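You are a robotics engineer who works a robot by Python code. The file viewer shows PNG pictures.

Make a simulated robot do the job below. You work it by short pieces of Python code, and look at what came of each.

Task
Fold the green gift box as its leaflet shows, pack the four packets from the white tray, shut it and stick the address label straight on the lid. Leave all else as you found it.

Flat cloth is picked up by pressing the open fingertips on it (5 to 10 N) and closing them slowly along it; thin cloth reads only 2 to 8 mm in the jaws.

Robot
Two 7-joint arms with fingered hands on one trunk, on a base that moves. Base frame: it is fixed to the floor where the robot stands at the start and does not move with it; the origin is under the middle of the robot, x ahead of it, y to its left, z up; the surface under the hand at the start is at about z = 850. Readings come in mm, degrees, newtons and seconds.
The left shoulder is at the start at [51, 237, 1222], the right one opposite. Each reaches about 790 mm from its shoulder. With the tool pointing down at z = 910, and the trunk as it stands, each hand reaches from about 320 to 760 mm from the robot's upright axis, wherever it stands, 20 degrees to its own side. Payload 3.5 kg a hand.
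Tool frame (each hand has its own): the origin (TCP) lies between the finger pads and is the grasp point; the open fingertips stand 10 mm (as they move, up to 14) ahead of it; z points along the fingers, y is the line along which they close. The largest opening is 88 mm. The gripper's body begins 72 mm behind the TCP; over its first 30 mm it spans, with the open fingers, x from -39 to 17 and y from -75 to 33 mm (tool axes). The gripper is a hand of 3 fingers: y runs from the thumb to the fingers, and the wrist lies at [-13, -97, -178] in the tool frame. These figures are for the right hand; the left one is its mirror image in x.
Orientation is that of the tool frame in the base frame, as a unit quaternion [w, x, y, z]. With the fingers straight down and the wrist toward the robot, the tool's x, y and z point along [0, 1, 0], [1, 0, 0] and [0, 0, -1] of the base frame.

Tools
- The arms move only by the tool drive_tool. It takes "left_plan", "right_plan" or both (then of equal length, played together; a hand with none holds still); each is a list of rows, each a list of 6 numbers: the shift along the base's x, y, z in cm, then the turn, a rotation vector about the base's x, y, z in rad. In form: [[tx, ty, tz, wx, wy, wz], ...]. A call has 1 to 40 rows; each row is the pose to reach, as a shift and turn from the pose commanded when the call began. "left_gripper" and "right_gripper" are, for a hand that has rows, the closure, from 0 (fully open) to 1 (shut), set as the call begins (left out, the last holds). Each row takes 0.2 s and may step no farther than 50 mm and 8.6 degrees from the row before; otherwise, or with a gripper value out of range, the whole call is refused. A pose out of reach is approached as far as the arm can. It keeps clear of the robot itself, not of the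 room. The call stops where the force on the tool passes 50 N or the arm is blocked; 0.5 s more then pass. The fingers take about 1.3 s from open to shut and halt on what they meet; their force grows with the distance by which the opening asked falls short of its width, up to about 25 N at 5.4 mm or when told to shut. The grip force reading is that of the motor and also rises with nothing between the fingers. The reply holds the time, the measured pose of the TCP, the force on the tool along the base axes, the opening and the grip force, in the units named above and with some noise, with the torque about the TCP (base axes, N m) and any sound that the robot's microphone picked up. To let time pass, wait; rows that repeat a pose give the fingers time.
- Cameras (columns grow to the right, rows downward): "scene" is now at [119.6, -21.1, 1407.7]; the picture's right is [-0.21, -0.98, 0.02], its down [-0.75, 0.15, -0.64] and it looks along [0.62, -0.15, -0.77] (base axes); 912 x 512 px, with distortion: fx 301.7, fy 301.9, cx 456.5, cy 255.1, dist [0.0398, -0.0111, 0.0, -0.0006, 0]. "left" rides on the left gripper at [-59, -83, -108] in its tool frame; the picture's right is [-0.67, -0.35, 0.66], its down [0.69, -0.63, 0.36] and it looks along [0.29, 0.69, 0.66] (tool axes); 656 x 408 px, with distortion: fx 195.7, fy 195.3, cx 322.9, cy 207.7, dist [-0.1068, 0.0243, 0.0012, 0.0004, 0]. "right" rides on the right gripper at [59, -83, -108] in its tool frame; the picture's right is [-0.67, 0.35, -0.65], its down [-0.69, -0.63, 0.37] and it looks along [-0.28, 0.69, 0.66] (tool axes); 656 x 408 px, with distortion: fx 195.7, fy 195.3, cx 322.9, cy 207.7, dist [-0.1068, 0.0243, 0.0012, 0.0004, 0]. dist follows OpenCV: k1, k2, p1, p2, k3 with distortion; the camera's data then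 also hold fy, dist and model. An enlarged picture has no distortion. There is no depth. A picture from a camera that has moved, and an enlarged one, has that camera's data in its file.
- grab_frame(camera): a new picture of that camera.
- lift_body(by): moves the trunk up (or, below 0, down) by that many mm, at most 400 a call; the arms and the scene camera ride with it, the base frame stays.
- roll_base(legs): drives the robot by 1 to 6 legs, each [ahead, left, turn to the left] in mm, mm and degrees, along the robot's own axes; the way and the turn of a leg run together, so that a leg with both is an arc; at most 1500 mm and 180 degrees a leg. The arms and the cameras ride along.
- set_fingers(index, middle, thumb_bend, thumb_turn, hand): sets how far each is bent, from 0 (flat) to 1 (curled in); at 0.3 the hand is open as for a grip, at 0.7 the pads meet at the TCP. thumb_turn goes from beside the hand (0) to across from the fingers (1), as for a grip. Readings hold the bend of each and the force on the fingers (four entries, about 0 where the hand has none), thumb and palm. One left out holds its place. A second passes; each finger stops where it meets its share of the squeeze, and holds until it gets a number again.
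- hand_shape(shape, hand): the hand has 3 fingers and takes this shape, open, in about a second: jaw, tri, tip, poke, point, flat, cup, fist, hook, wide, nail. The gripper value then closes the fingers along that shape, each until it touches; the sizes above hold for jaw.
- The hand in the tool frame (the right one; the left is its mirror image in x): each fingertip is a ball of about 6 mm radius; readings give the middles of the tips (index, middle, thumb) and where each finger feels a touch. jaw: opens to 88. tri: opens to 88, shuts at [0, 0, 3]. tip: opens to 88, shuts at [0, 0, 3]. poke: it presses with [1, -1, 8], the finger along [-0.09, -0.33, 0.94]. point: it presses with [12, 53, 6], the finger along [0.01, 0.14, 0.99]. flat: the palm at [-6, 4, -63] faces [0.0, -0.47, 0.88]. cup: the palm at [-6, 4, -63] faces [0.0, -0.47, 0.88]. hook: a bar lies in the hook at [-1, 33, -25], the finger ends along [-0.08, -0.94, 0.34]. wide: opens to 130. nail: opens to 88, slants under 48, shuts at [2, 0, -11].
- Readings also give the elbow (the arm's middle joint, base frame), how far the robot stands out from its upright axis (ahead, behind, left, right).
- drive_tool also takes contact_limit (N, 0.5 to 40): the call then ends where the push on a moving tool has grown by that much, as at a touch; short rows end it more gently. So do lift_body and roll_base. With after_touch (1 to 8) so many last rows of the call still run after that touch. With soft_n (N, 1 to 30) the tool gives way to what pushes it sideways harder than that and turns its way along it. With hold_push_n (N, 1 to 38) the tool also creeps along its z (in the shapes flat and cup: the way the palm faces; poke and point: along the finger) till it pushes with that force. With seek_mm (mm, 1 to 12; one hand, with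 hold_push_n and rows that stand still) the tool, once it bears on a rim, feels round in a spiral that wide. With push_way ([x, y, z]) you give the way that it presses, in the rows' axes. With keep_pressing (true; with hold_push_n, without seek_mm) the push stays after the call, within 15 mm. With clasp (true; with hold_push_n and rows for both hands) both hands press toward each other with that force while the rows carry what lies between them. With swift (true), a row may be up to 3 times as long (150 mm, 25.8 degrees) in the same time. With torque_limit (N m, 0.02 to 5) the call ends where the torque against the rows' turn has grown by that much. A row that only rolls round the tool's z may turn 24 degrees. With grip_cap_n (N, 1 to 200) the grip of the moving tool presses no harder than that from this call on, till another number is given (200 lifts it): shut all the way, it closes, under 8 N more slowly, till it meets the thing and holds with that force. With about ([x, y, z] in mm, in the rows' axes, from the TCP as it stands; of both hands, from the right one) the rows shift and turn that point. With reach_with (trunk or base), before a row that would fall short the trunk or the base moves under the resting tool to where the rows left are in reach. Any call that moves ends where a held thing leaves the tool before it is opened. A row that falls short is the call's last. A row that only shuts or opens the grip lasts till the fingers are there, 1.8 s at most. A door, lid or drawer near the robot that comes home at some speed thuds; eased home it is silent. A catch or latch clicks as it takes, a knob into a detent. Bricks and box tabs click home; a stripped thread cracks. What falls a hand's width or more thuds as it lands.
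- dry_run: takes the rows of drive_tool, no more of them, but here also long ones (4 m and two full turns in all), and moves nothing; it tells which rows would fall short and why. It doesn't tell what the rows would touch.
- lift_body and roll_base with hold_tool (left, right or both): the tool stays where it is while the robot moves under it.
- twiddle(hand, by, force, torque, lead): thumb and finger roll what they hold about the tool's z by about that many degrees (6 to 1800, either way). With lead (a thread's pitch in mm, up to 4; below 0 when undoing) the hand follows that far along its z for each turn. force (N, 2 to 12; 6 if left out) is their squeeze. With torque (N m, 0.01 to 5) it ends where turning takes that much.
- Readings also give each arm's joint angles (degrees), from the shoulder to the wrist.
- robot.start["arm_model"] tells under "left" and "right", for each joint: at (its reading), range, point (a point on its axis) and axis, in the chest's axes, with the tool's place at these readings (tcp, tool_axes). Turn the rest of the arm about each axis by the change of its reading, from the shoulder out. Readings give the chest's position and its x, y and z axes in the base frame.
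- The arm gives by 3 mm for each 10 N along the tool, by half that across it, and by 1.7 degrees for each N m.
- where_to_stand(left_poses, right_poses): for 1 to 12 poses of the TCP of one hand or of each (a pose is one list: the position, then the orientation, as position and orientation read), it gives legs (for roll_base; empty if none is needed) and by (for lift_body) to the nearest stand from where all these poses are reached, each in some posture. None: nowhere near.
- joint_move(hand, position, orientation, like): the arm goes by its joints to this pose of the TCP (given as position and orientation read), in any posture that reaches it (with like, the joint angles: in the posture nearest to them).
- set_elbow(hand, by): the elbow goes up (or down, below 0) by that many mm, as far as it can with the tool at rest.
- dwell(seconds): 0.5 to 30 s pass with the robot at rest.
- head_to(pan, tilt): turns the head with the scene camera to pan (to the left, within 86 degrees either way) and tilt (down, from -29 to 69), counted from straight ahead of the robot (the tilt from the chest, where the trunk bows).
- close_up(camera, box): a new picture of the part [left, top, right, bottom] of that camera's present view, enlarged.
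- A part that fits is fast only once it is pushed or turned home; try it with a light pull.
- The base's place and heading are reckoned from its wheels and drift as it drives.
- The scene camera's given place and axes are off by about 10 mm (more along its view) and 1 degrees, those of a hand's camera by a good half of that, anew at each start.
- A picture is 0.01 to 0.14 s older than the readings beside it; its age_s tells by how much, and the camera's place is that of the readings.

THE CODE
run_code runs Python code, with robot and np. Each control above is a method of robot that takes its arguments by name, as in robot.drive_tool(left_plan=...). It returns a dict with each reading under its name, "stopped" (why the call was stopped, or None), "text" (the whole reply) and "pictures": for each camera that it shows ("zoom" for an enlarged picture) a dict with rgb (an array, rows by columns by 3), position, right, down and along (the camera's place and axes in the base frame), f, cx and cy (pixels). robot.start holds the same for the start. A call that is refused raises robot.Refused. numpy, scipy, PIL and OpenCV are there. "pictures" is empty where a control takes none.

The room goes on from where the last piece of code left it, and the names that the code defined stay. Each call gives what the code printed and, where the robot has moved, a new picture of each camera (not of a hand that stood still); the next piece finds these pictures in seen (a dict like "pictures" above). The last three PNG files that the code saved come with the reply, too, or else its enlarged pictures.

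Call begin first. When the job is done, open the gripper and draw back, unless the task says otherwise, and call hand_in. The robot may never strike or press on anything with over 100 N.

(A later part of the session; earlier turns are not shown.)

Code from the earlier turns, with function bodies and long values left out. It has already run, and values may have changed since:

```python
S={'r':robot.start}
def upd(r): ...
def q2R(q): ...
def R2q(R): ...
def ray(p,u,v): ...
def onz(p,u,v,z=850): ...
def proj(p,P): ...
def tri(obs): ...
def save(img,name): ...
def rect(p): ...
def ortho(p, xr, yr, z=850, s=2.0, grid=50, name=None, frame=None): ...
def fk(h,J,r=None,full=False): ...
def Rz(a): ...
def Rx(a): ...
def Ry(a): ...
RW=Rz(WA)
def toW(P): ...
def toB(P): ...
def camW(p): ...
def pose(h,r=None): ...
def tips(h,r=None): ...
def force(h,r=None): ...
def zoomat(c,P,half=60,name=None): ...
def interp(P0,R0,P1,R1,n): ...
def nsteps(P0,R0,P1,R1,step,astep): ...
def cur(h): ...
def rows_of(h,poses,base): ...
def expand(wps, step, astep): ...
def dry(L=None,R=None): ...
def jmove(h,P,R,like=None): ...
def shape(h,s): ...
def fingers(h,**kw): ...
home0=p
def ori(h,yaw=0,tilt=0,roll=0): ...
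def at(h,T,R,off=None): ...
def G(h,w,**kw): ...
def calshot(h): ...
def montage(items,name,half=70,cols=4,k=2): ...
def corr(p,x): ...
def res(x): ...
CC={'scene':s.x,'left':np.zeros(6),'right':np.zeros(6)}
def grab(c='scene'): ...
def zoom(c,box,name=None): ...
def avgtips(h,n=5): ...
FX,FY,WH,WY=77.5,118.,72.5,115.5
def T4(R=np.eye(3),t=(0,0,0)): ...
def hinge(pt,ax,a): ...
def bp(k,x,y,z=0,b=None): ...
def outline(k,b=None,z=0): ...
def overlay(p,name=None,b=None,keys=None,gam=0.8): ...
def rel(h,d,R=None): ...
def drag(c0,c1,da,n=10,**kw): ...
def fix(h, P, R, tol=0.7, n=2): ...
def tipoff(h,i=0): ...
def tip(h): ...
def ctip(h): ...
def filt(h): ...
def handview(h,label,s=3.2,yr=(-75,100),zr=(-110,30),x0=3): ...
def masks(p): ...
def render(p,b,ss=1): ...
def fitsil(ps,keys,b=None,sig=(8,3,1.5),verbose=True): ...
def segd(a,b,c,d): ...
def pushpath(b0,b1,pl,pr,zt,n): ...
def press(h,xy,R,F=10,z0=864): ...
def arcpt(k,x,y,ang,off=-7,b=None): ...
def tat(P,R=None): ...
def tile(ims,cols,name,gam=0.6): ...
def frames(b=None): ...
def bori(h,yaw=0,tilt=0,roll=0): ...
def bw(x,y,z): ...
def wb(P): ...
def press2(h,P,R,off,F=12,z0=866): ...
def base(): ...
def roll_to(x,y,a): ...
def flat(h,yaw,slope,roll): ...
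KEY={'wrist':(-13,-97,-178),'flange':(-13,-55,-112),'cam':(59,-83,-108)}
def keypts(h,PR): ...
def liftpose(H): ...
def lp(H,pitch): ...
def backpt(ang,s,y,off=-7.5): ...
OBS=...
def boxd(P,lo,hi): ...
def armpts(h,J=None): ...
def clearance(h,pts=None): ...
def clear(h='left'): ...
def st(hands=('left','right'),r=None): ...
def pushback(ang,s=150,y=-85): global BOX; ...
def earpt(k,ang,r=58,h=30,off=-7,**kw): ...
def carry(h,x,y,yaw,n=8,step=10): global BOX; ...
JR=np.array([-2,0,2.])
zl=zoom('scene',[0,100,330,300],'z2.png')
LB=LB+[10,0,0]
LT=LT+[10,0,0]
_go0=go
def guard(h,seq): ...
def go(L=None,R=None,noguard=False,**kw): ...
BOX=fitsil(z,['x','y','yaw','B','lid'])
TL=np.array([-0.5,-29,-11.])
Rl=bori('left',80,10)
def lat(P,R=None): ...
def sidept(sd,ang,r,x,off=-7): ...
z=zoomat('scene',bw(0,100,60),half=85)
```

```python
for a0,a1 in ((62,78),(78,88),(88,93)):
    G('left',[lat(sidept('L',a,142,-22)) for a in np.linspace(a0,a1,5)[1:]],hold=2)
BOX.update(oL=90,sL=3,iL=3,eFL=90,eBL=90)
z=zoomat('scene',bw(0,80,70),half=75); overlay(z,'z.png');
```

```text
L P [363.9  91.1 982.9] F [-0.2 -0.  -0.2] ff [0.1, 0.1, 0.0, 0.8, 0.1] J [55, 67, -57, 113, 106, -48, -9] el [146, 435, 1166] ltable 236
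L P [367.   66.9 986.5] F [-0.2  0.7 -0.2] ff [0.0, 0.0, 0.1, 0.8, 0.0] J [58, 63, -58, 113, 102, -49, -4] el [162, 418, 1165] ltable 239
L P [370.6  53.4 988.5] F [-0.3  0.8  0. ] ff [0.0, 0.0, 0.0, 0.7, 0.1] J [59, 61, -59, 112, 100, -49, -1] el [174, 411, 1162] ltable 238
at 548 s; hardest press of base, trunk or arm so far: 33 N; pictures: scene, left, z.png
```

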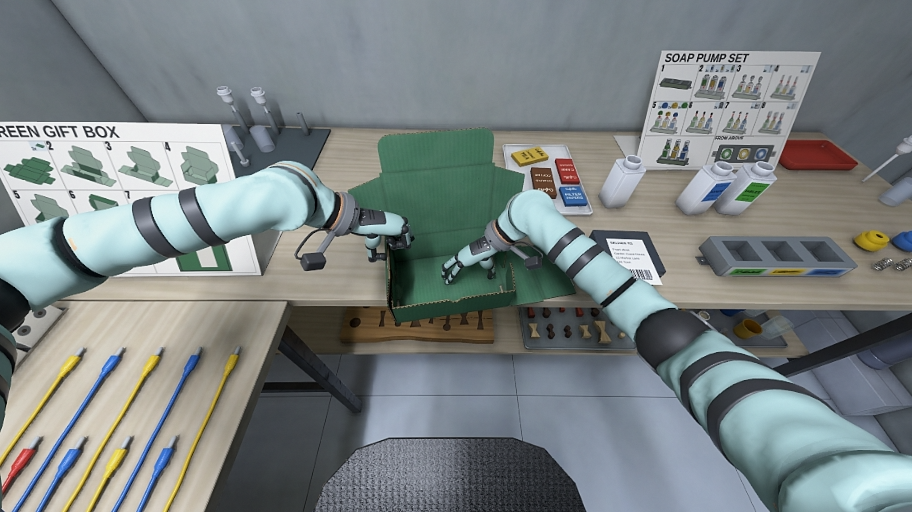

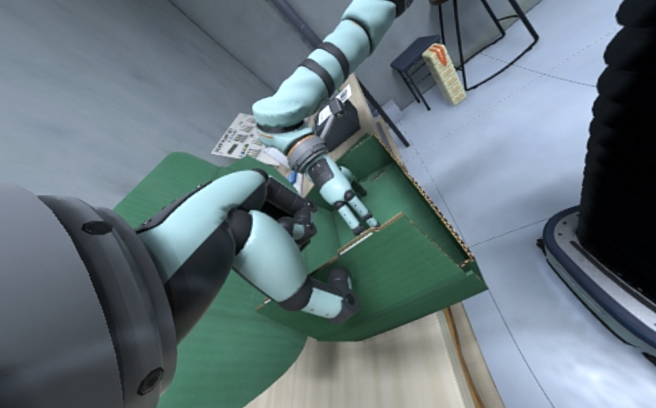

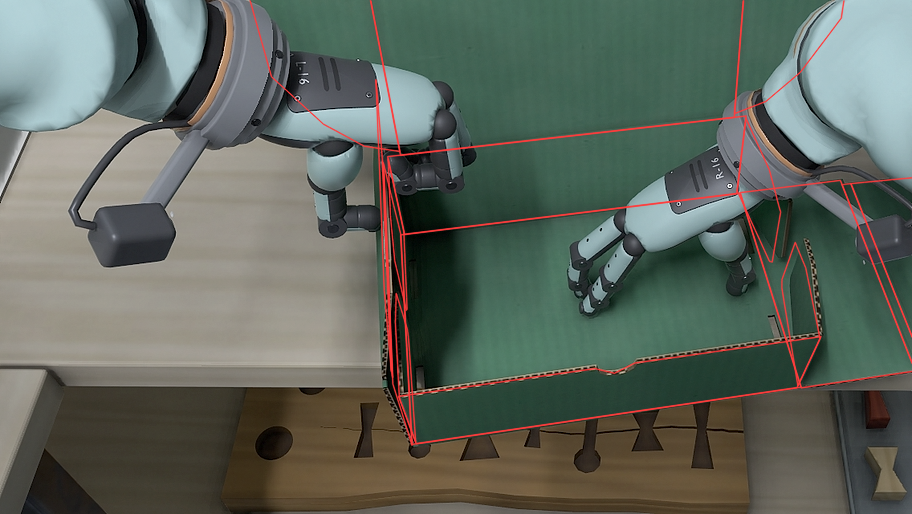

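```python
G('left',[lat(sidept('L',a,142,-22)) for a in (95,96)],hold=2)
G('left',[lat(sidept('L',a,142,-22)) for a in (85,75,65,55,45)],step=12,hold=2)
G('left',lat(sidept('L',45,175,-30)))
G('left',lat(bw(-80,230,190)))
BOX.update(oL=58,sL=2,iL=2,eFL=84,eBL=84)
z=zoomat('scene',bw(0,100,60),half=85); BOX=fitsil(z,['oL','iL']); overlay(z,'z.png');
```

```text
L P [371.2  45.7 987.8] F [ 0.2  0.5 -0.3] ff [0.0, 0.0, 0.1, 0.5, 0.0] J [60, 60, -59, 112, 99, -49, 0] el [177, 405, 1160] ltable 237
L P [351.8 156.9 941.5] F [-0.2  0.3  0.1] ff [0.0, 0.0, 0.0, 0.0, 0.0] J [44, 73, -54, 111, 116, -45, -29] el [107, 457, 1161] ltable 191
L P [337.5 179.7 963.3] F [-0.1  0.3  1.1] ff [0.1, 0.1, 0.0, 0.0, 0.1] J [42, 79, -50, 114, 122, -46, -32] el [83, 468, 1184] ltable 212
L P [ 293.5  156.6 1034.4] F [-0.6 -0.3 -0.3] ff [0.1, 0.0, 0.0, 0.0, 0.1] J [46, 89, -47, 129, 121, -45, -18] el [61, 482, 1237] ltable 282
{'oL': 51.1, 'iL': 1.8}
at 557 s; hardest press of base, trunk or arm so far: 33 N; pictures: scene, left, z.png
```

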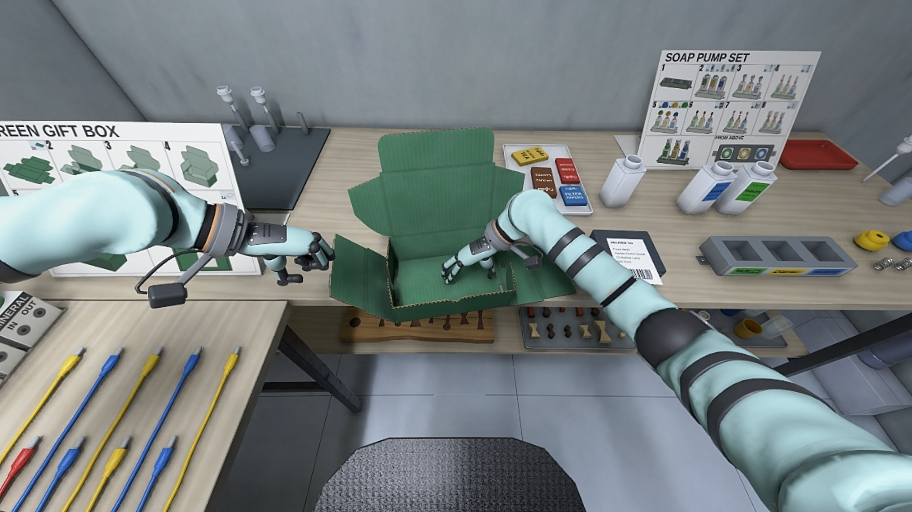

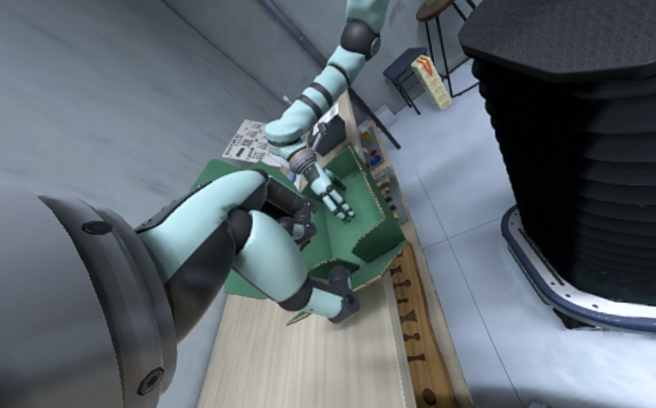

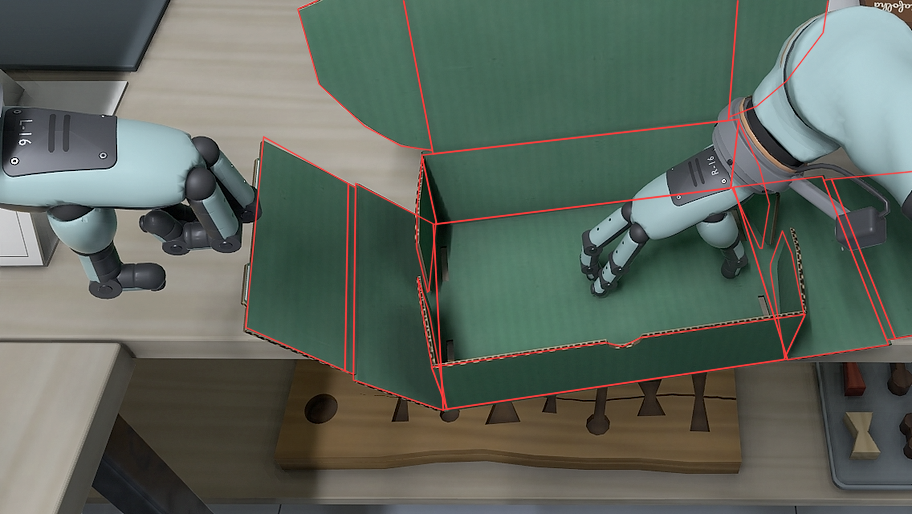

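```python
shape('left','point')
P,R=cur('right'); MJ=np.array([-9,49.5,3.]); T=P+R@MJ
G('right',at('right',T+[0,0,1.5],bori('right',88,-3),MJ),astep=2,hold=2)
Rl=bori('left',35,15)
G('left',at('left',bw(-110,100,110),Rl),quiet=True)
G('left',at('left',bw(-100,100,22),Rl))
G('left',at('left',bw(-86,100,22),Rl),step=5,quiet=True)
piv=(cur('right')[0]+cur('right')[1]@MJ).copy()
def rot_about(PR,c,a): return (Rz(a)@(PR[0]-c)+c, Rz(a)@PR[1])
c=np.array([piv[0],piv[1],0]); L0=cur('left'); R0=cur('right'); tl=ctip('left')
go(L=[at('left',Rz(a)@(tl-c)+c,Rz(a*0.5)@L0[1]) for a in np.linspace(0,-20,11)[1:]],R=[rot_about(R0,c,a) for a in np.linspace(0,-20,11)[1:]],hold=2)
G('left',rel('left',(-20,0,10)),quiet=True); G('left',rel('left',(-20,10,130)),quiet=True)
ctr=Rz(-20)@(np.array([BOX['x'],BOX['y'],0])-c)+c; BOX.update(x=ctr[0],y=ctr[1],yaw=BOX['yaw']-20)
z=zoomat('scene',bw(0,0,60),half=120); BOX=fitsil(z,['x','y','yaw','B','oL']); overlay(z,'z.png');
```

```text
left point [[-12.0, 54.3, -1.1], [8.0, -6.9, -43.6], [-15.9, 28.7, -23.5]] [0.27, 0.96, 1.0, 0.63]
R P [407.4 -74.7 864.1] F [0.5 0.4 9.7] ff [0.1, 10.1, 0.0, 0.0, 0.0] J [49, 21, -38, 74, 101, -93, -31] el [201, -340, 1031] disp 116
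L P [263.7 118.6 989.4] F [ 0.8 -0.1  0.6] ff [0.1, 0.0, 0.0, 0.0, 0.0] J [10, 49, -12, 144, 77, -83, 31] el [12, 421, 1018] ltable 94
   ['left hand out of reach, approached as far as the arm can: row 4 (row 4: joint 4 at its end (1 is at the shoulder); short by 8.0 mm and 3.0 degrees)']
L P [245.9  82.8 859.2] F [-0.4  0.4 -0.2] ff [0.0, 0.1, 0.0, 0.0, 0.0] J [-17, 12, -21, 135, 28, -70, 14] el [-134, 246, 930] ltable 26
L P [297.2 125.8 858.8] F [-4.  -0.2  0.1] ff [3.6, 0.0, 0.0, 0.1, 0.0] J [-5, 26, -14, 126, 51, -66, 7] el [-69, 325, 940] ltable 20
R P [390.4 -72.3 863.8] F [ 2.8 -0.1  9.5] ff [0.0, 9.3, 0.0, 0.1, 0.1] J [42, 24, -38, 88, 85, -84, -8] el [174, -360, 1012] disp 125
L P [264.1 129.1 949. ] F [-0.7 -0.4  0.5] ff [0.1, 0.0, 0.1, 0.1, 0.1] J [-4, 30, -8, 144, 61, -87, 24] el [-61, 341, 953] ltable 29
   ['left hand out of reach, approached as far as the arm can: row 4 (row 4: joint 4 at its end (1 is at the shoulder); short by 23.0 mm and 0.0 degrees)']
{'x': 404.5, 'y': -27.8, 'yaw': -6.8, 'B': 86.5, 'oL': 51.7}
at 571 s; hardest press of base, trunk or arm so far: 33 N; pictures: scene, right, left, z.png
```

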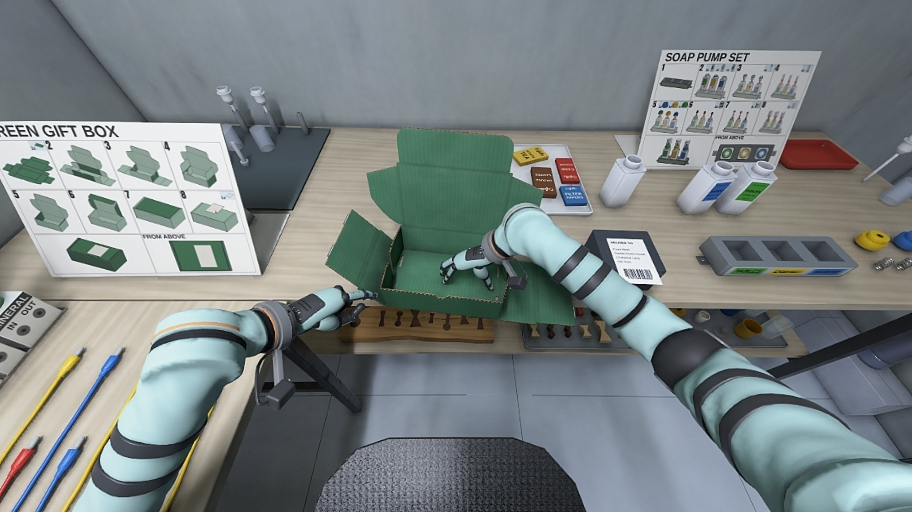

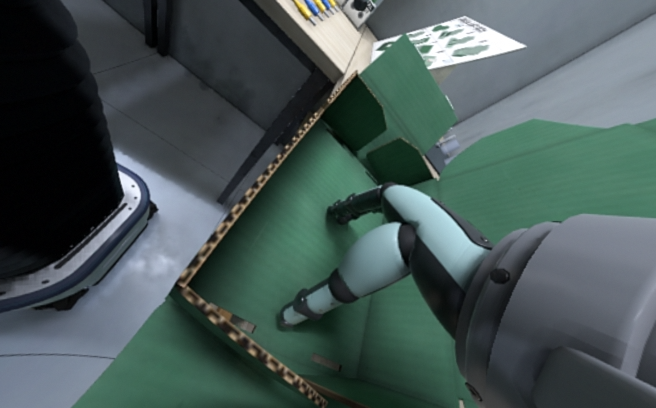

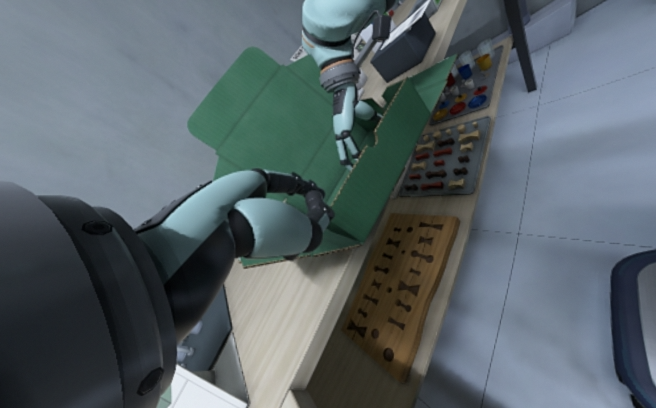

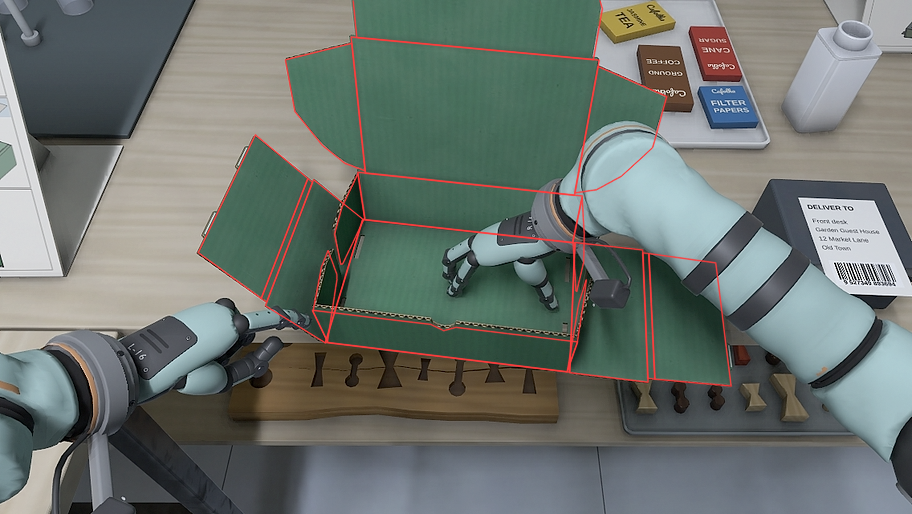

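```python
jmove('left',[320,150,1080],ori('left',60,5),like=[48,75,-45,120,115,-55,0])
G('right',rel('right',(0,0,60)),step=15,quiet=True)
G('right',[at('right',bw(-10,-60,130),bori('right',88,0),JR),at('right',bw(-20,-230,130),bori('right',85,5),JR)])
shape('left','jaw'); shape('right','point')
Rl=bori('left',88,1.4); JL=np.array([2,0,2.])
G('left',[at('left',bw(-20,90,200),bori('left',80,2),JL),at('left',bw(0,45,110),Rl,JL)],lg=0.0)
G('left',at('left',bw(0,45,30),Rl,JL),step=15,quiet=True)
press2('left',bw(0,45,0),Rl,JL,F=16)
BOX.update(eFR=72,eBR=72)
z=zoomat('scene',bw(0,-60,60),half=90); BOX=fitsil(z,['x','y','yaw','B']); overlay(z,'z.png');
```

```text
L P [ 320.1  150.2 1081.8] F [-0.1 -0.5  0.8] ff [0.0, 0.0, 0.0, 0.0, 0.0] J [55, 85, -43, 128, 115, -59, 11] el [91, 472, 1238] ltable 303
R P [ 354.6 -253.8  981.9] F [-0.7 -0.2  0.3] ff [0.1, 0.0, 0.0, 0.1, 0.1] J [30, 53, -16, 108, 118, -94, -13] el [105, -503, 1068] disp 183
left jaw [[-4.3, 48.9, 2.1], [9.0, 42.3, 3.0], [-1.3, -45.8, 2.9]] [0.3, 0.37, 0.33, 0.96]
right point [[10.6, 52.3, 1.8], [-7.9, -6.3, -43.0], [15.1, 27.9, -23.3]] [0.26, 0.96, 1.0, 0.65]
L P [407.7  16.  960.8] F [-0.   0.1  0.7] ff [0.0, 0.1, 0.0, 0.0, 0.0] J [64, 41, -55, 86, 120, -78, -26] el [226, 324, 1130] ltable 208
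L P [407.3  17.7 860.4] F [-0.3  4.3 13.8] ff [0.0, 8.7, 0.0, 5.1, 0.0] J [55, 34, -56, 76, 113, -72, -39] el [211, 305, 1076] table 138
{'x': 404.3, 'y': -27.3, 'yaw': -6.9, 'B': 86.6}
at 588 s; hardest press of base, trunk or arm so far: 33 N; pictures: scene, right, left, z.png
```

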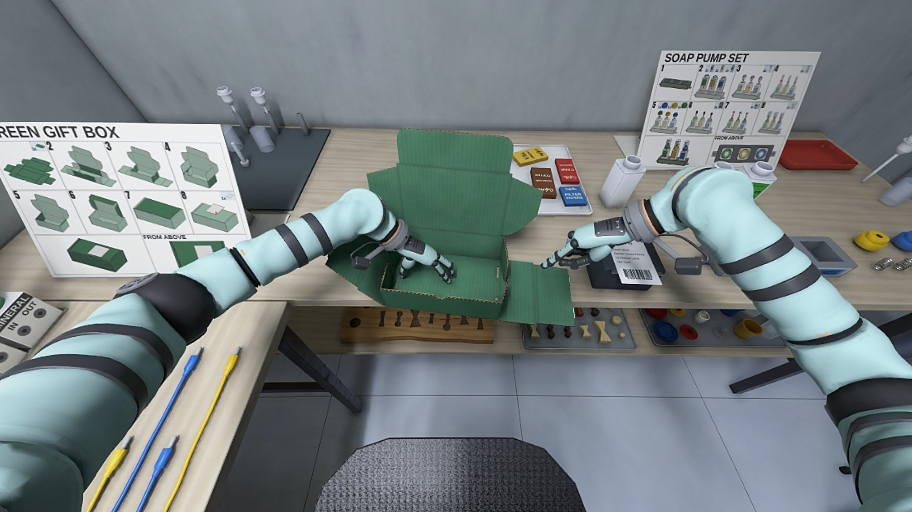

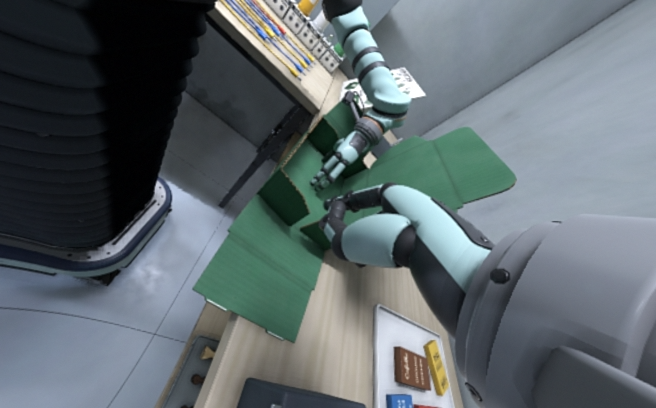

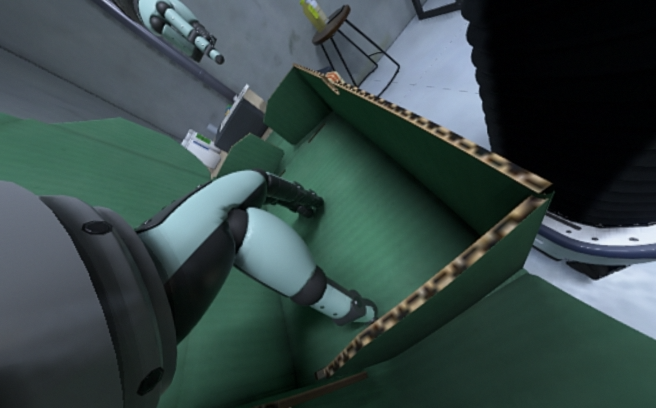

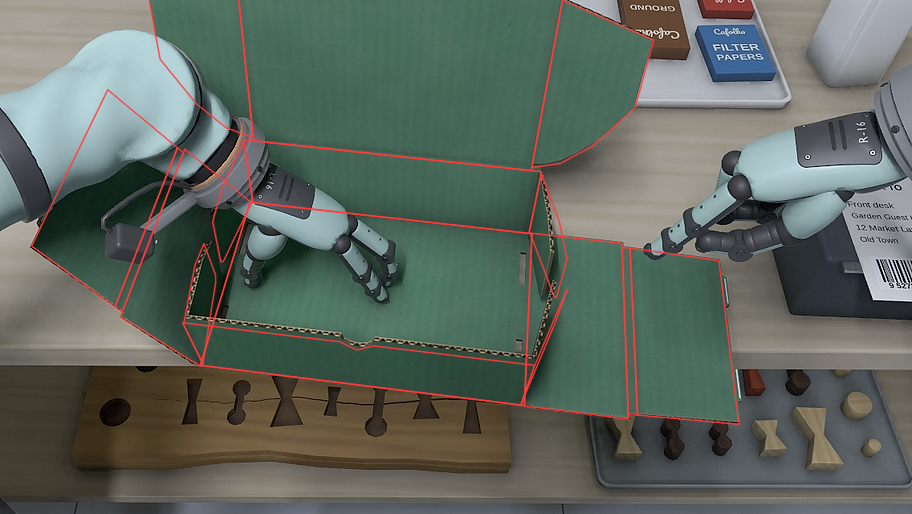

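```python
BOX.update(F=89,eFR=80,eBR=82)
Rr=bori('right',85,6)
G('right',at('right',bw(0,-160,70),Rr))
for k in ('eBR','eFR'):
    G('right',at('right',earpt(k,62,56,32),Rr),step=12,quiet=True)
    G('right',[at('right',earpt(k,a,56,32),Rr) for a in (75,90,105,118,129)],step=8,hold=3)
    G('right',[at('right',earpt(k,a,56,32),Rr) for a in (110,90,75,62)],step=10,quiet=True)
G('right',at('right',bw(-40,-220,110),Rr))
shape('right','nail'); G('right',cur('right'),rg=0.5,hold=5,quiet=True); fingers('right',index=1.0); upd(robot.dwell(seconds=1))
BOX.update(eFR=87,eBR=87)
z=zoomat('scene',bw(0,-80,40),half=60); overlay(z,'z.png');
```

```text
R P [ 387.1 -237.9  914.7] F [ 0.7 -0.1 -0.2] ff [0.0, 0.0, 0.0, 0.0, 0.0] J [30, 43, -18, 96, 109, -91, -23] el [114, -462, 1025] disp 109
R P [ 428.5 -171.2  880.5] F [-0.5 -0.8  0.1] ff [1.0, 0.0, 0.0, 0.0, 0.0] J [38, 32, -25, 83, 100, -86, -26] el [156, -405, 1013] disp 76
R P [ 366.2 -162.4  877.2] F [ 0.3 -0.7  0.3] ff [0.9, 0.0, 0.1, 0.1, 0.0] J [28, 34, -25, 99, 96, -86, -18] el [110, -426, 998] disp 95
R P [ 339.8 -293.7  953.7] F [ 0.3 -0.7 -0.3] ff [0.1, 0.1, 0.1, 0.1, 0.0] J [22, 54, -11, 107, 120, -93, -21] el [70, -513, 1055] disp 161
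right nail [[0.4, 50.2, 1.9], [-7.2, -4.1, -40.8], [1.0, -46.1, 2.8]] [0.3, 0.94, 0.33, 0.97]
right [[5.3, -2.9, -25.7], [-6.7, -2.8, -40.8], [0.3, -27.9, -12.4]] [0.84, 0.93, 0.38, 1.0] [0.0, 0.0, 0.0, 0.0, 0.0, 0.0]
at 613 s; hardest press of base, trunk or arm so far: 33 N; pictures: scene, right, z.png
```

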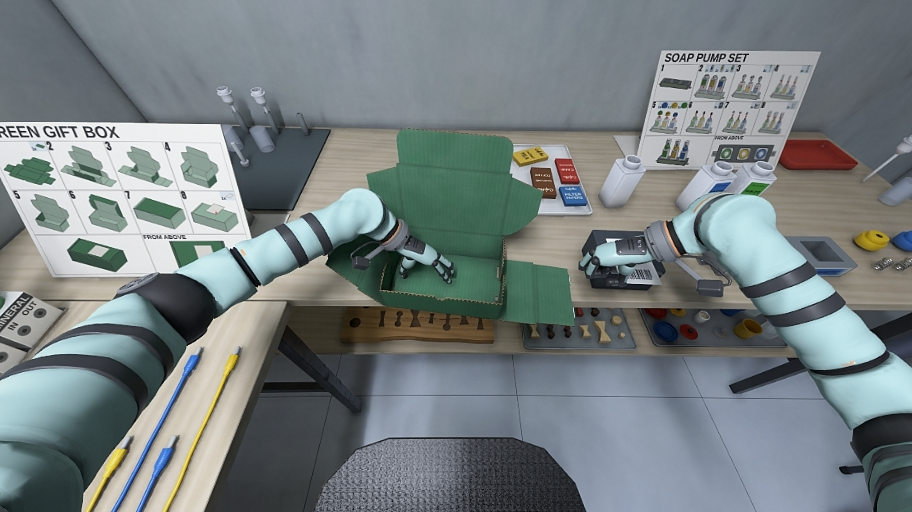

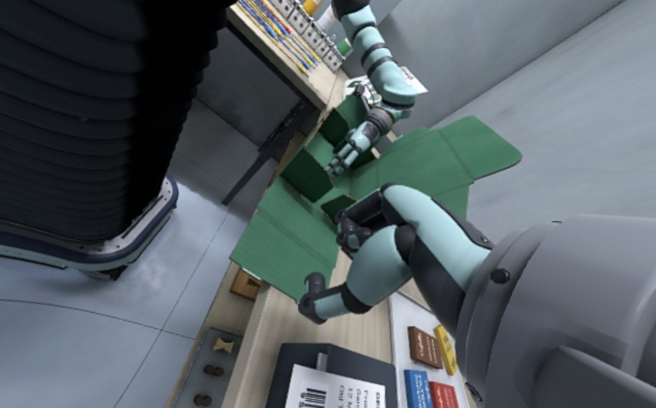

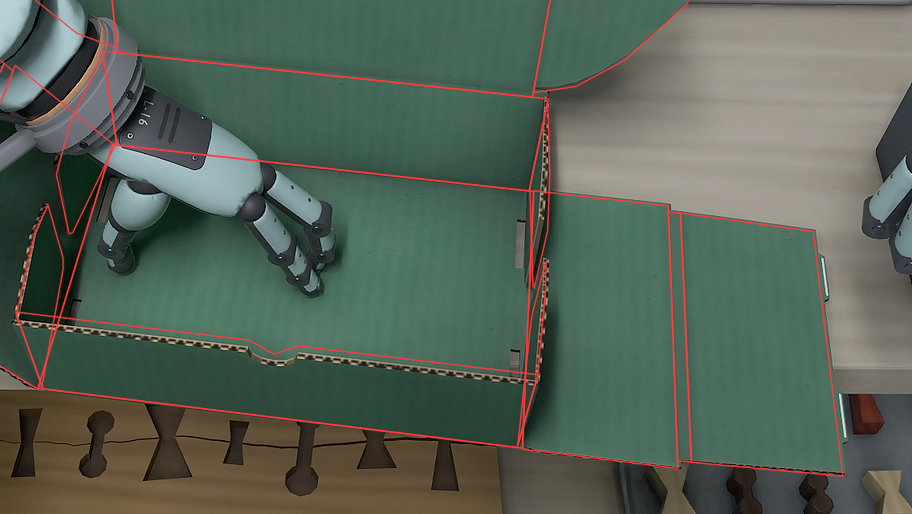

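```python
BOX['F']=86
Rr=bori('right',78,10)
G('right',tat(bw(-52,-287,60)))
G('right',tat(bw(-52,-287,-11)),step=15)
G('right',tat(bw(-50,-261,-11)),step=8,hold=2)
for a0,a1 in ((-2,15),(15,40),(40,62),(62,80),(80,92),(92,96)):
    G('right',[tat(sidept('R',a,143,-50+min(a,70)*0.45)) for a in np.linspace(a0,a1,6)[1:]],hold=2)
BOX.update(oR=90,sR=4,iR=4,eFR=90,eBR=90)
z=zoomat('scene',bw(0,-80,70),half=75); overlay(z,'z.png');
```

```text
R P [ 328.5 -276.2  904.5] F [-0.5 -0.5  0. ] ff [0.0, 0.0, 0.1, 0.0, 0.0] J [13, 48, -10, 108, 108, -84, -24] el [31, -498, 1019] disp 120
R P [ 327.2 -278.2  832.6] F [-1.2  0.9  3. ] ff [0.0, 2.7, 0.0, 0.0, 0.0] J [10, 40, -11, 100, 103, -81, -36] el [19, -472, 988] disp 69
R P [ 333.4 -254.1  833.5] F [-0.5 -2.9  1.1] ff [0.1, 0.8, 0.0, 2.4, 0.0] J [12, 38, -13, 100, 99, -81, -33] el [27, -455, 980] disp 65
R P [ 334.1 -251.9  838.6] F [-0.6 -1.8  0.1] ff [0.0, 0.1, 0.0, 1.2, 0.0] J [12, 38, -13, 102, 100, -81, -32] el [27, -461, 984] disp 67
   ['stopped in row 3 (right hand): the held thing left the tool; the commanded pose is now the measured one']
R P [ 353.2 -224.1  931. ] F [-0.3 -0.5 -1.1] ff [0.1, 0.0, 0.1, 0.9, 0.0] J [22, 44, -15, 110, 104, -85, -14] el [79, -477, 1014] disp 133
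R P [ 368.1 -188.5  969.3] F [-0.3 -0.6 -0.6] ff [0.0, 0.0, 0.1, 0.7, 0.0] J [30, 43, -19, 110, 102, -86, -5] el [118, -463, 1030] disp 159
R P [ 379.4 -145.1  986.4] F [-0.4 -0.2 -0.4] ff [0.0, 0.0, 0.1, 0.8, 0.0] J [36, 39, -23, 110, 99, -87, 2] el [144, -441, 1033] disp 162
R P [ 382.  -116.5  988.1] F [-0.  -0.6 -0.3] ff [0.0, 0.0, 0.0, 0.7, 0.0] J [40, 36, -26, 109, 95, -87, 5] el [163, -421, 1031] disp 161
R P [ 382.3 -105.7  988.3] F [ 0.2 -1.   0.6] ff [0.0, 0.0, 0.1, 0.9, 0.1] J [40, 35, -27, 108, 94, -86, 6] el [165, -417, 1032] disp 160
at 630 s; hardest press of base, trunk or arm so far: 33 N; pictures: scene, right, z.png
```

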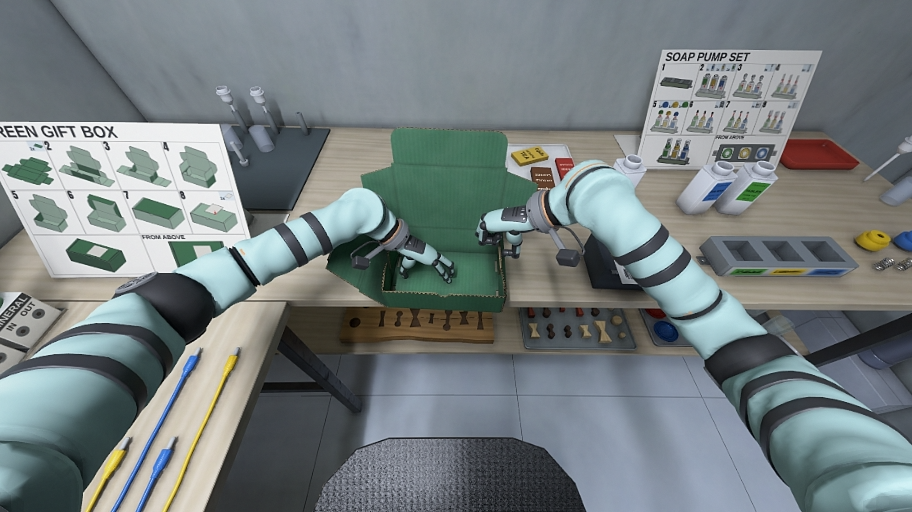

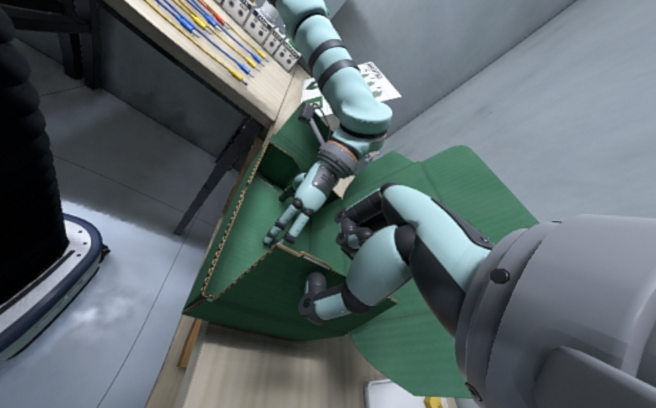

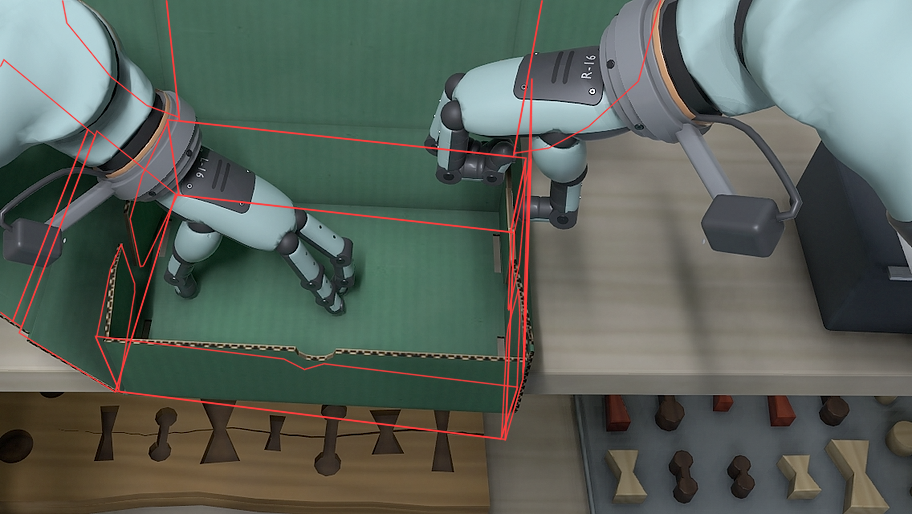

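```python
BOX=fitsil(z,['x','y','yaw']) 
G('right',[tat(sidept('R',a,143,-24)) for a in (85,75,65,55,44)],step=12,hold=1,quiet=True)
G('right',tat(sidept('R',44,185,-24)),quiet=True)
G('right',(bw(-15,-290,190),bori('right',85,0)))
shape('right','jaw')
BOX.update(oR=52,sR=1,iR=1,eFR=87,eBR=87)
z=zoomat('scene',bw(0,-30,60),half=115); BOX=fitsil(z,['x','y','yaw','oR','B']); overlay(z,'z2.png')
z=zoomat('scene',bw(0,-90,40),half=55); overlay(z,'z.png');
```

```text
{'x': 413.2, 'y': -28.1, 'yaw': -2.5}
R P [ 383.3 -318.5 1039.8] F [-0.3  1.1  0. ] ff [0.1, 0.0, 0.0, 0.1, 0.0] J [41, 61, -17, 97, 134, -107, -15] el [134, -517, 1122] disp 227
right jaw [[5.8, 44.1, 3.9], [-9.1, 45.3, 4.9], [1.2, -47.0, 2.7]] [0.34, 0.34, 0.34, 0.97]
{'x': 413.6, 'y': -26.7, 'yaw': -2.4, 'oR': 53.6, 'B': 87.2}
at 642 s; hardest press of base, trunk or arm so far: 33 N; pictures: scene, right, z2.png, z.png
```

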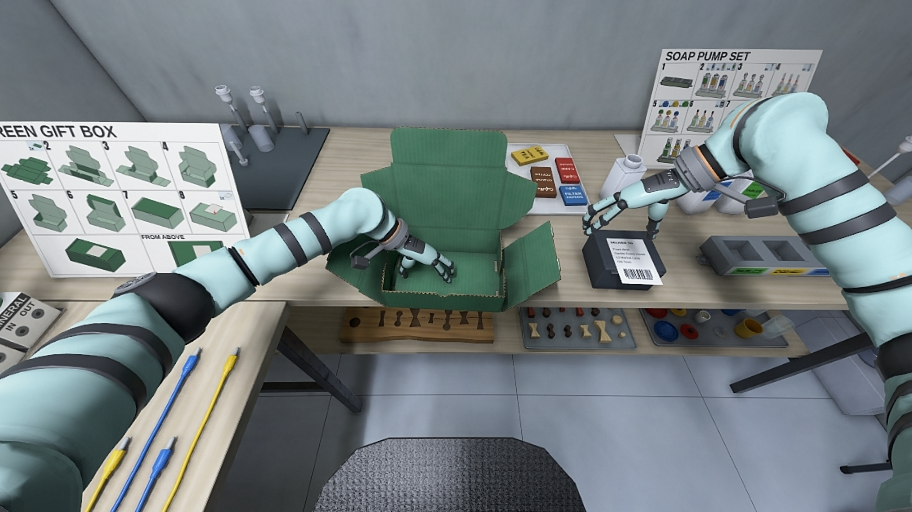

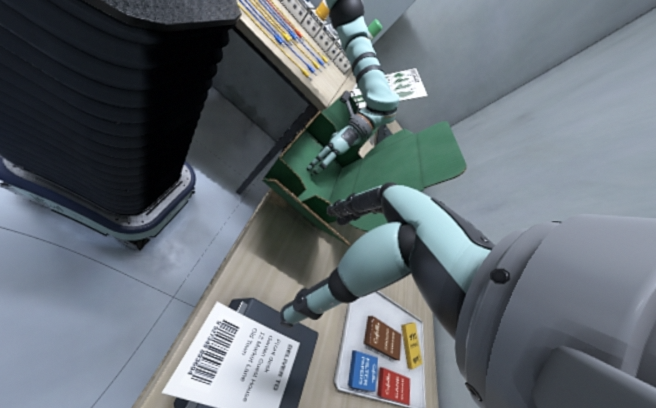

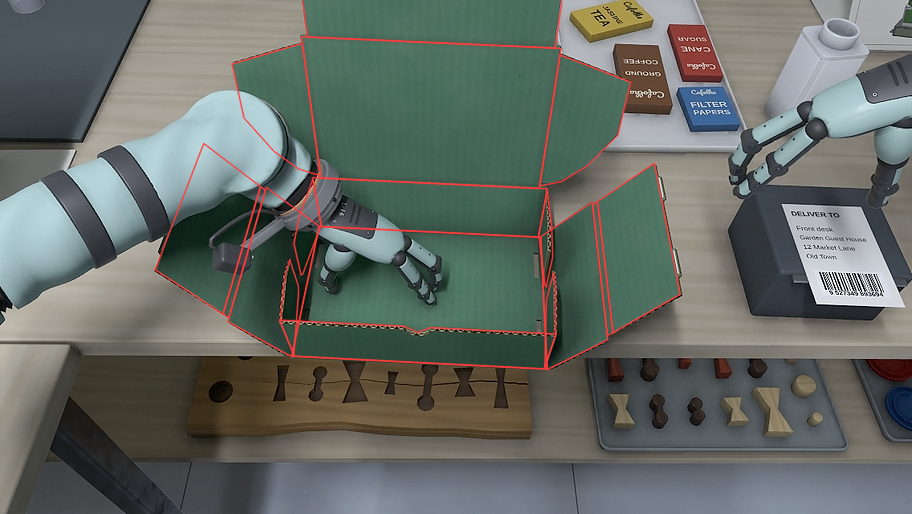

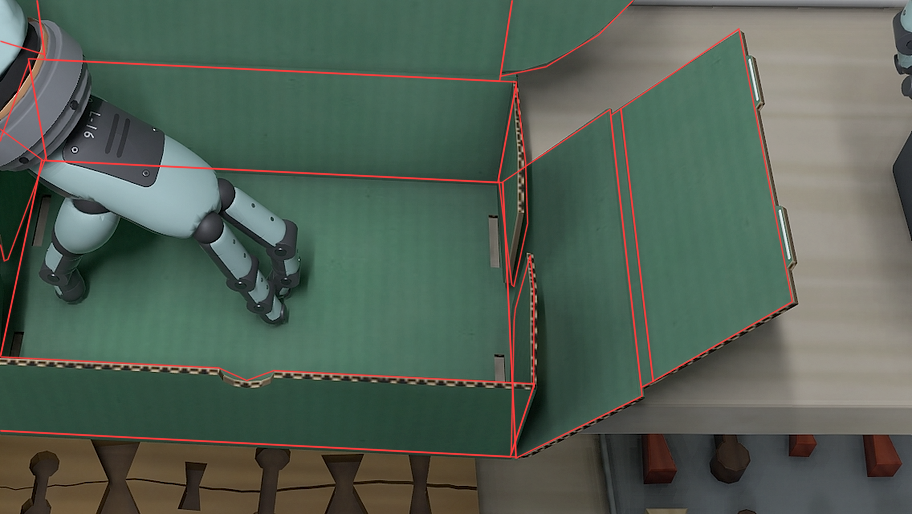

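```python
def jawpose(h,F,gap,tilt,x=-10):
    # F=(|y|,z) of finger balls in the box frame; thumb lies outward
    s=-1 if h=='right' else 1
    R=bori(h,90,tilt); Fw=bw(x,s*F[0],F[1])
    off=np.array([2*s,gap/2,3.])
    return (Fw-R@off,R)
def clos(gap): return float(np.clip(1-(gap-11.5)/88,0,1))
def innerF(psi,d,o=90,off=7):
    bb=dict(BOX); bb.update(oL=o,sL=psi/2,iL=psi/2); q=wb(bp('iL',0,FY+80+d,-off,bb)); return q[1],q[2]
def GG(h,w,gap=None,**kw):
    if gap is not None: kw['lg' if h=='left' else 'rg']=clos(gap)
    return G(h,w,**kw)
def roll1(h):
    GG(h,jawpose(h,(innerF(0,58,44)[0]+12,innerF(0,58,44)[1]+60),78,0),gap=78,hold=3)
    GG(h,jawpose(h,innerF(0,58,44),78,0),step=15,quiet=True)
    GG(h,[jawpose(h,innerF(4,58,o),78,0) for o in (52,60,70,80,90)],step=10,hold=2)
    GG(h,[jawpose(h,innerF(p_,59),78,0) for p_ in (12,20,30,40,50)],step=8,hold=2)
    GG(h,[jawpose(h,innerF(p_,58),78,t) for p_,t in ((60,2),(70,4),(80,6))],step=8,hold=2)
roll1('right')
BOX.update(oR=90,sR=40,iR=40,eFR=90,eBR=90)
z=zoomat('scene',bw(0,-80,70),half=60); overlay(z,'z.png');
```

```text
R P [ 389.9 -298.7 1004. ] F [ 0.   0.1 -0.2] ff [0.0, 0.1, 0.0, 0.0, 0.0] J [41, 56, -19, 94, 131, -107, -20] el [141, -503, 1103] disp 194
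R P [ 396.2 -185.8  993.7] F [ 0.2 -0.7 -0.1] ff [0.0, 0.6, 0.0, 0.1, 0.0] J [47, 43, -27, 97, 118, -102, -10] el [185, -444, 1077] disp 170
R P [ 397.7 -138.7  979.1] F [ 0.5 -2.   1.3] ff [1.6, 0.6, 0.0, 0.0, 0.0] J [49, 37, -31, 95, 111, -99, -8] el [200, -411, 1069] disp 155
R P [ 397.3 -121.8  946.7] F [-0.1 -1.   1.8] ff [0.0, 1.9, 0.0, 0.1, 0.1] J [43, 32, -28, 93, 107, -95, -16] el [179, -401, 1037] disp 130
at 655 s; hardest press of base, trunk or arm so far: 33 N; pictures: scene, right, z.png
```

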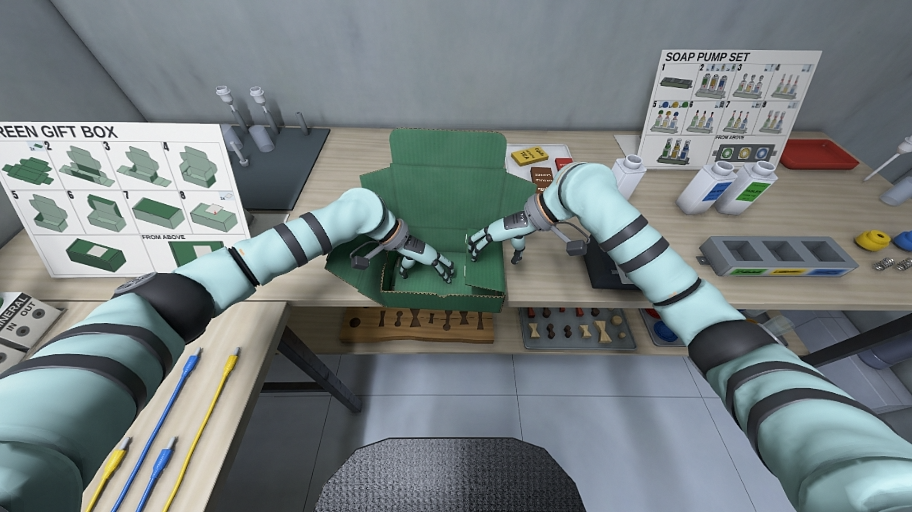

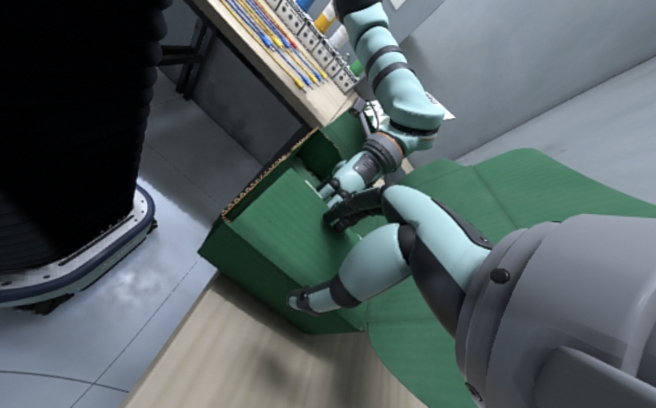

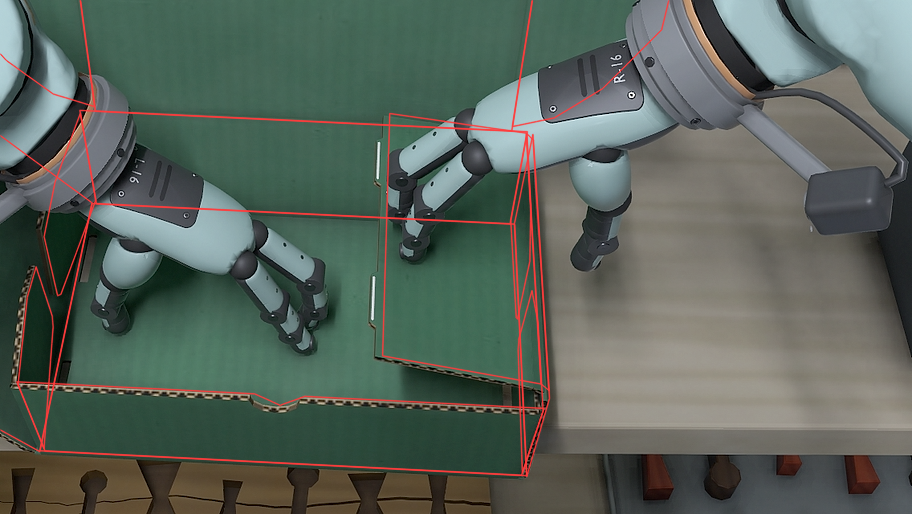

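```python
def rollstep(h,psi,d,zt,yt=125.3):
    F=np.array(innerF(psi,d)); T=np.array([yt,zt if zt is not None else F[1]])
    gap=np.linalg.norm(F-T); tilt=np.degrees(np.arctan2(F[1]-T[1],T[0]-F[0]))
    r=GG(h,jawpose(h,F,gap,tilt),gap=gap,step=6,astep=3,hold=3,quiet=True)
    t=[wb(q) for q in tips(h)]
    print(psi,'gap',round(gap),'w',r[h+'_grip_width'],'ff',r[h+'_finger forces'],'F',np.array(r.get(h+'_mean force',r[h+'_force']))@RW,'idx',t[0][1:],'thumb',t[2][1:],[l for l in r['text'].split('\n') if 'sound' in l or 'click' in l or 'heard' in l],r['stopped'])
for psi,d,zt in ((92,57,70),(105,56,60),(118,55,52),(130,52,46)): rollstep('right',psi,d,zt)
BOX.update(sR=65,iR=65)
z=zoomat('scene',bw(0,-80,50),half=55); overlay(z,'z.png');
```

```text
92 gap 71 w 59.3 ff [0.1, 1.4, 0.0, 0.1, 0.0, 0.0] F [-0.3 -0.7  1.7] idx [-55.6  84.6] thumb [-124.3   70.1] [] None
105 gap 69 w 58.6 ff [0.0, 1.6, 0.0, 0.0, 0.1, 0.0] F [0.3 0.4 1.5] idx [-56.6  71.1] thumb [-125.    60.3] [] None
118 gap 65 w 36.4 ff [0.8, 1.5, 0.0, 0.0, 0.0, 0.1] F [ 0.2 -1.1  4.1] idx [-66.9  57.8] thumb [-113.6   54.8] [] None
130 gap 58 w 46.8 ff [0.8, 1.6, 0.0, 0.0, 0.1, 0.1] F [0.  1.6 2.2] idx [-64.3  49.5] thumb [-124.8   47.9] [] None
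at 664 s; hardest press of base, trunk or arm so far: 33 N; pictures: scene, right, z.png
```

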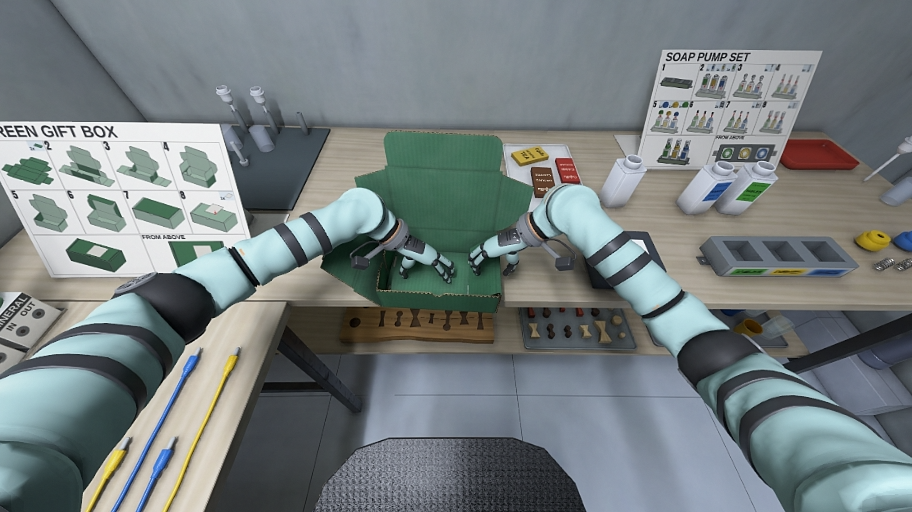

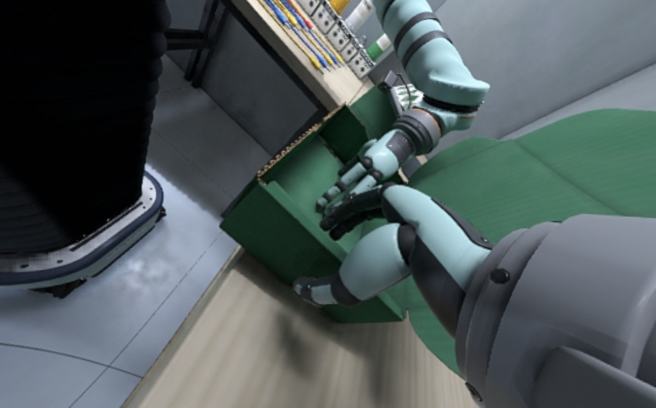

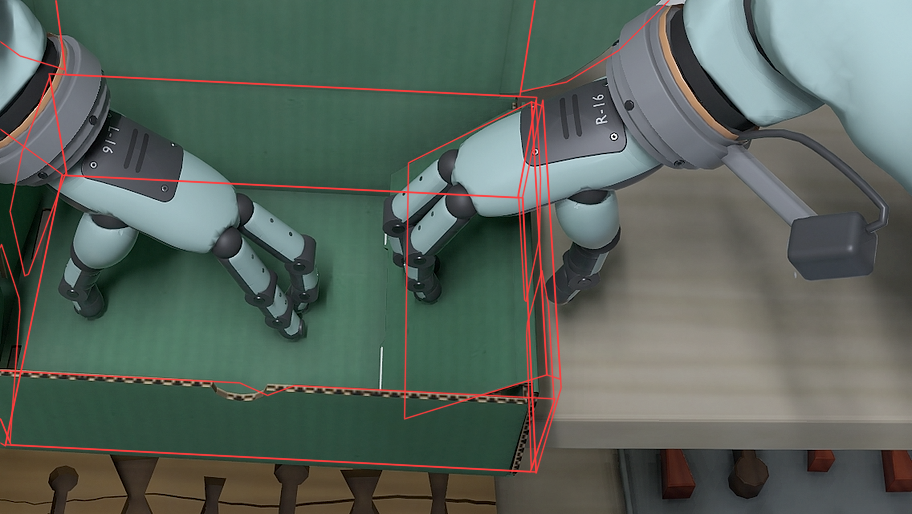

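```python
print(S['r']['right_grip_width'],S['r']['right_bend'],S['r']['left_finger forces'])
BOX['y']+=8
z=zoomat('scene',bw(0,0,60),half=100); BOX=fitsil(z,['x','y','yaw','B','oL']); BOX.update(sR=62,iR=62)
z=zoomat('scene',bw(0,-80,50),half=55); overlay(z,'z.png'); print([wb(q) for q in tips('right')])
```

```text
46.8 [0.48, 0.48, 0.5, 1.0] [0.0, 0.1, 0.0, 0.0, 0.5, 0.0]
{'x': 413.3, 'y': -17.9, 'yaw': -2.4, 'B': 89.5, 'oL': 52.0}
[array([-16.1, -73.1,  49.5]), array([ -2.7, -73.7,  49.7]), array([ -11.4, -133.6,   47.9])]
at 668 s; hardest press of base, trunk or arm so far: 33 N; pictures: z.png
```

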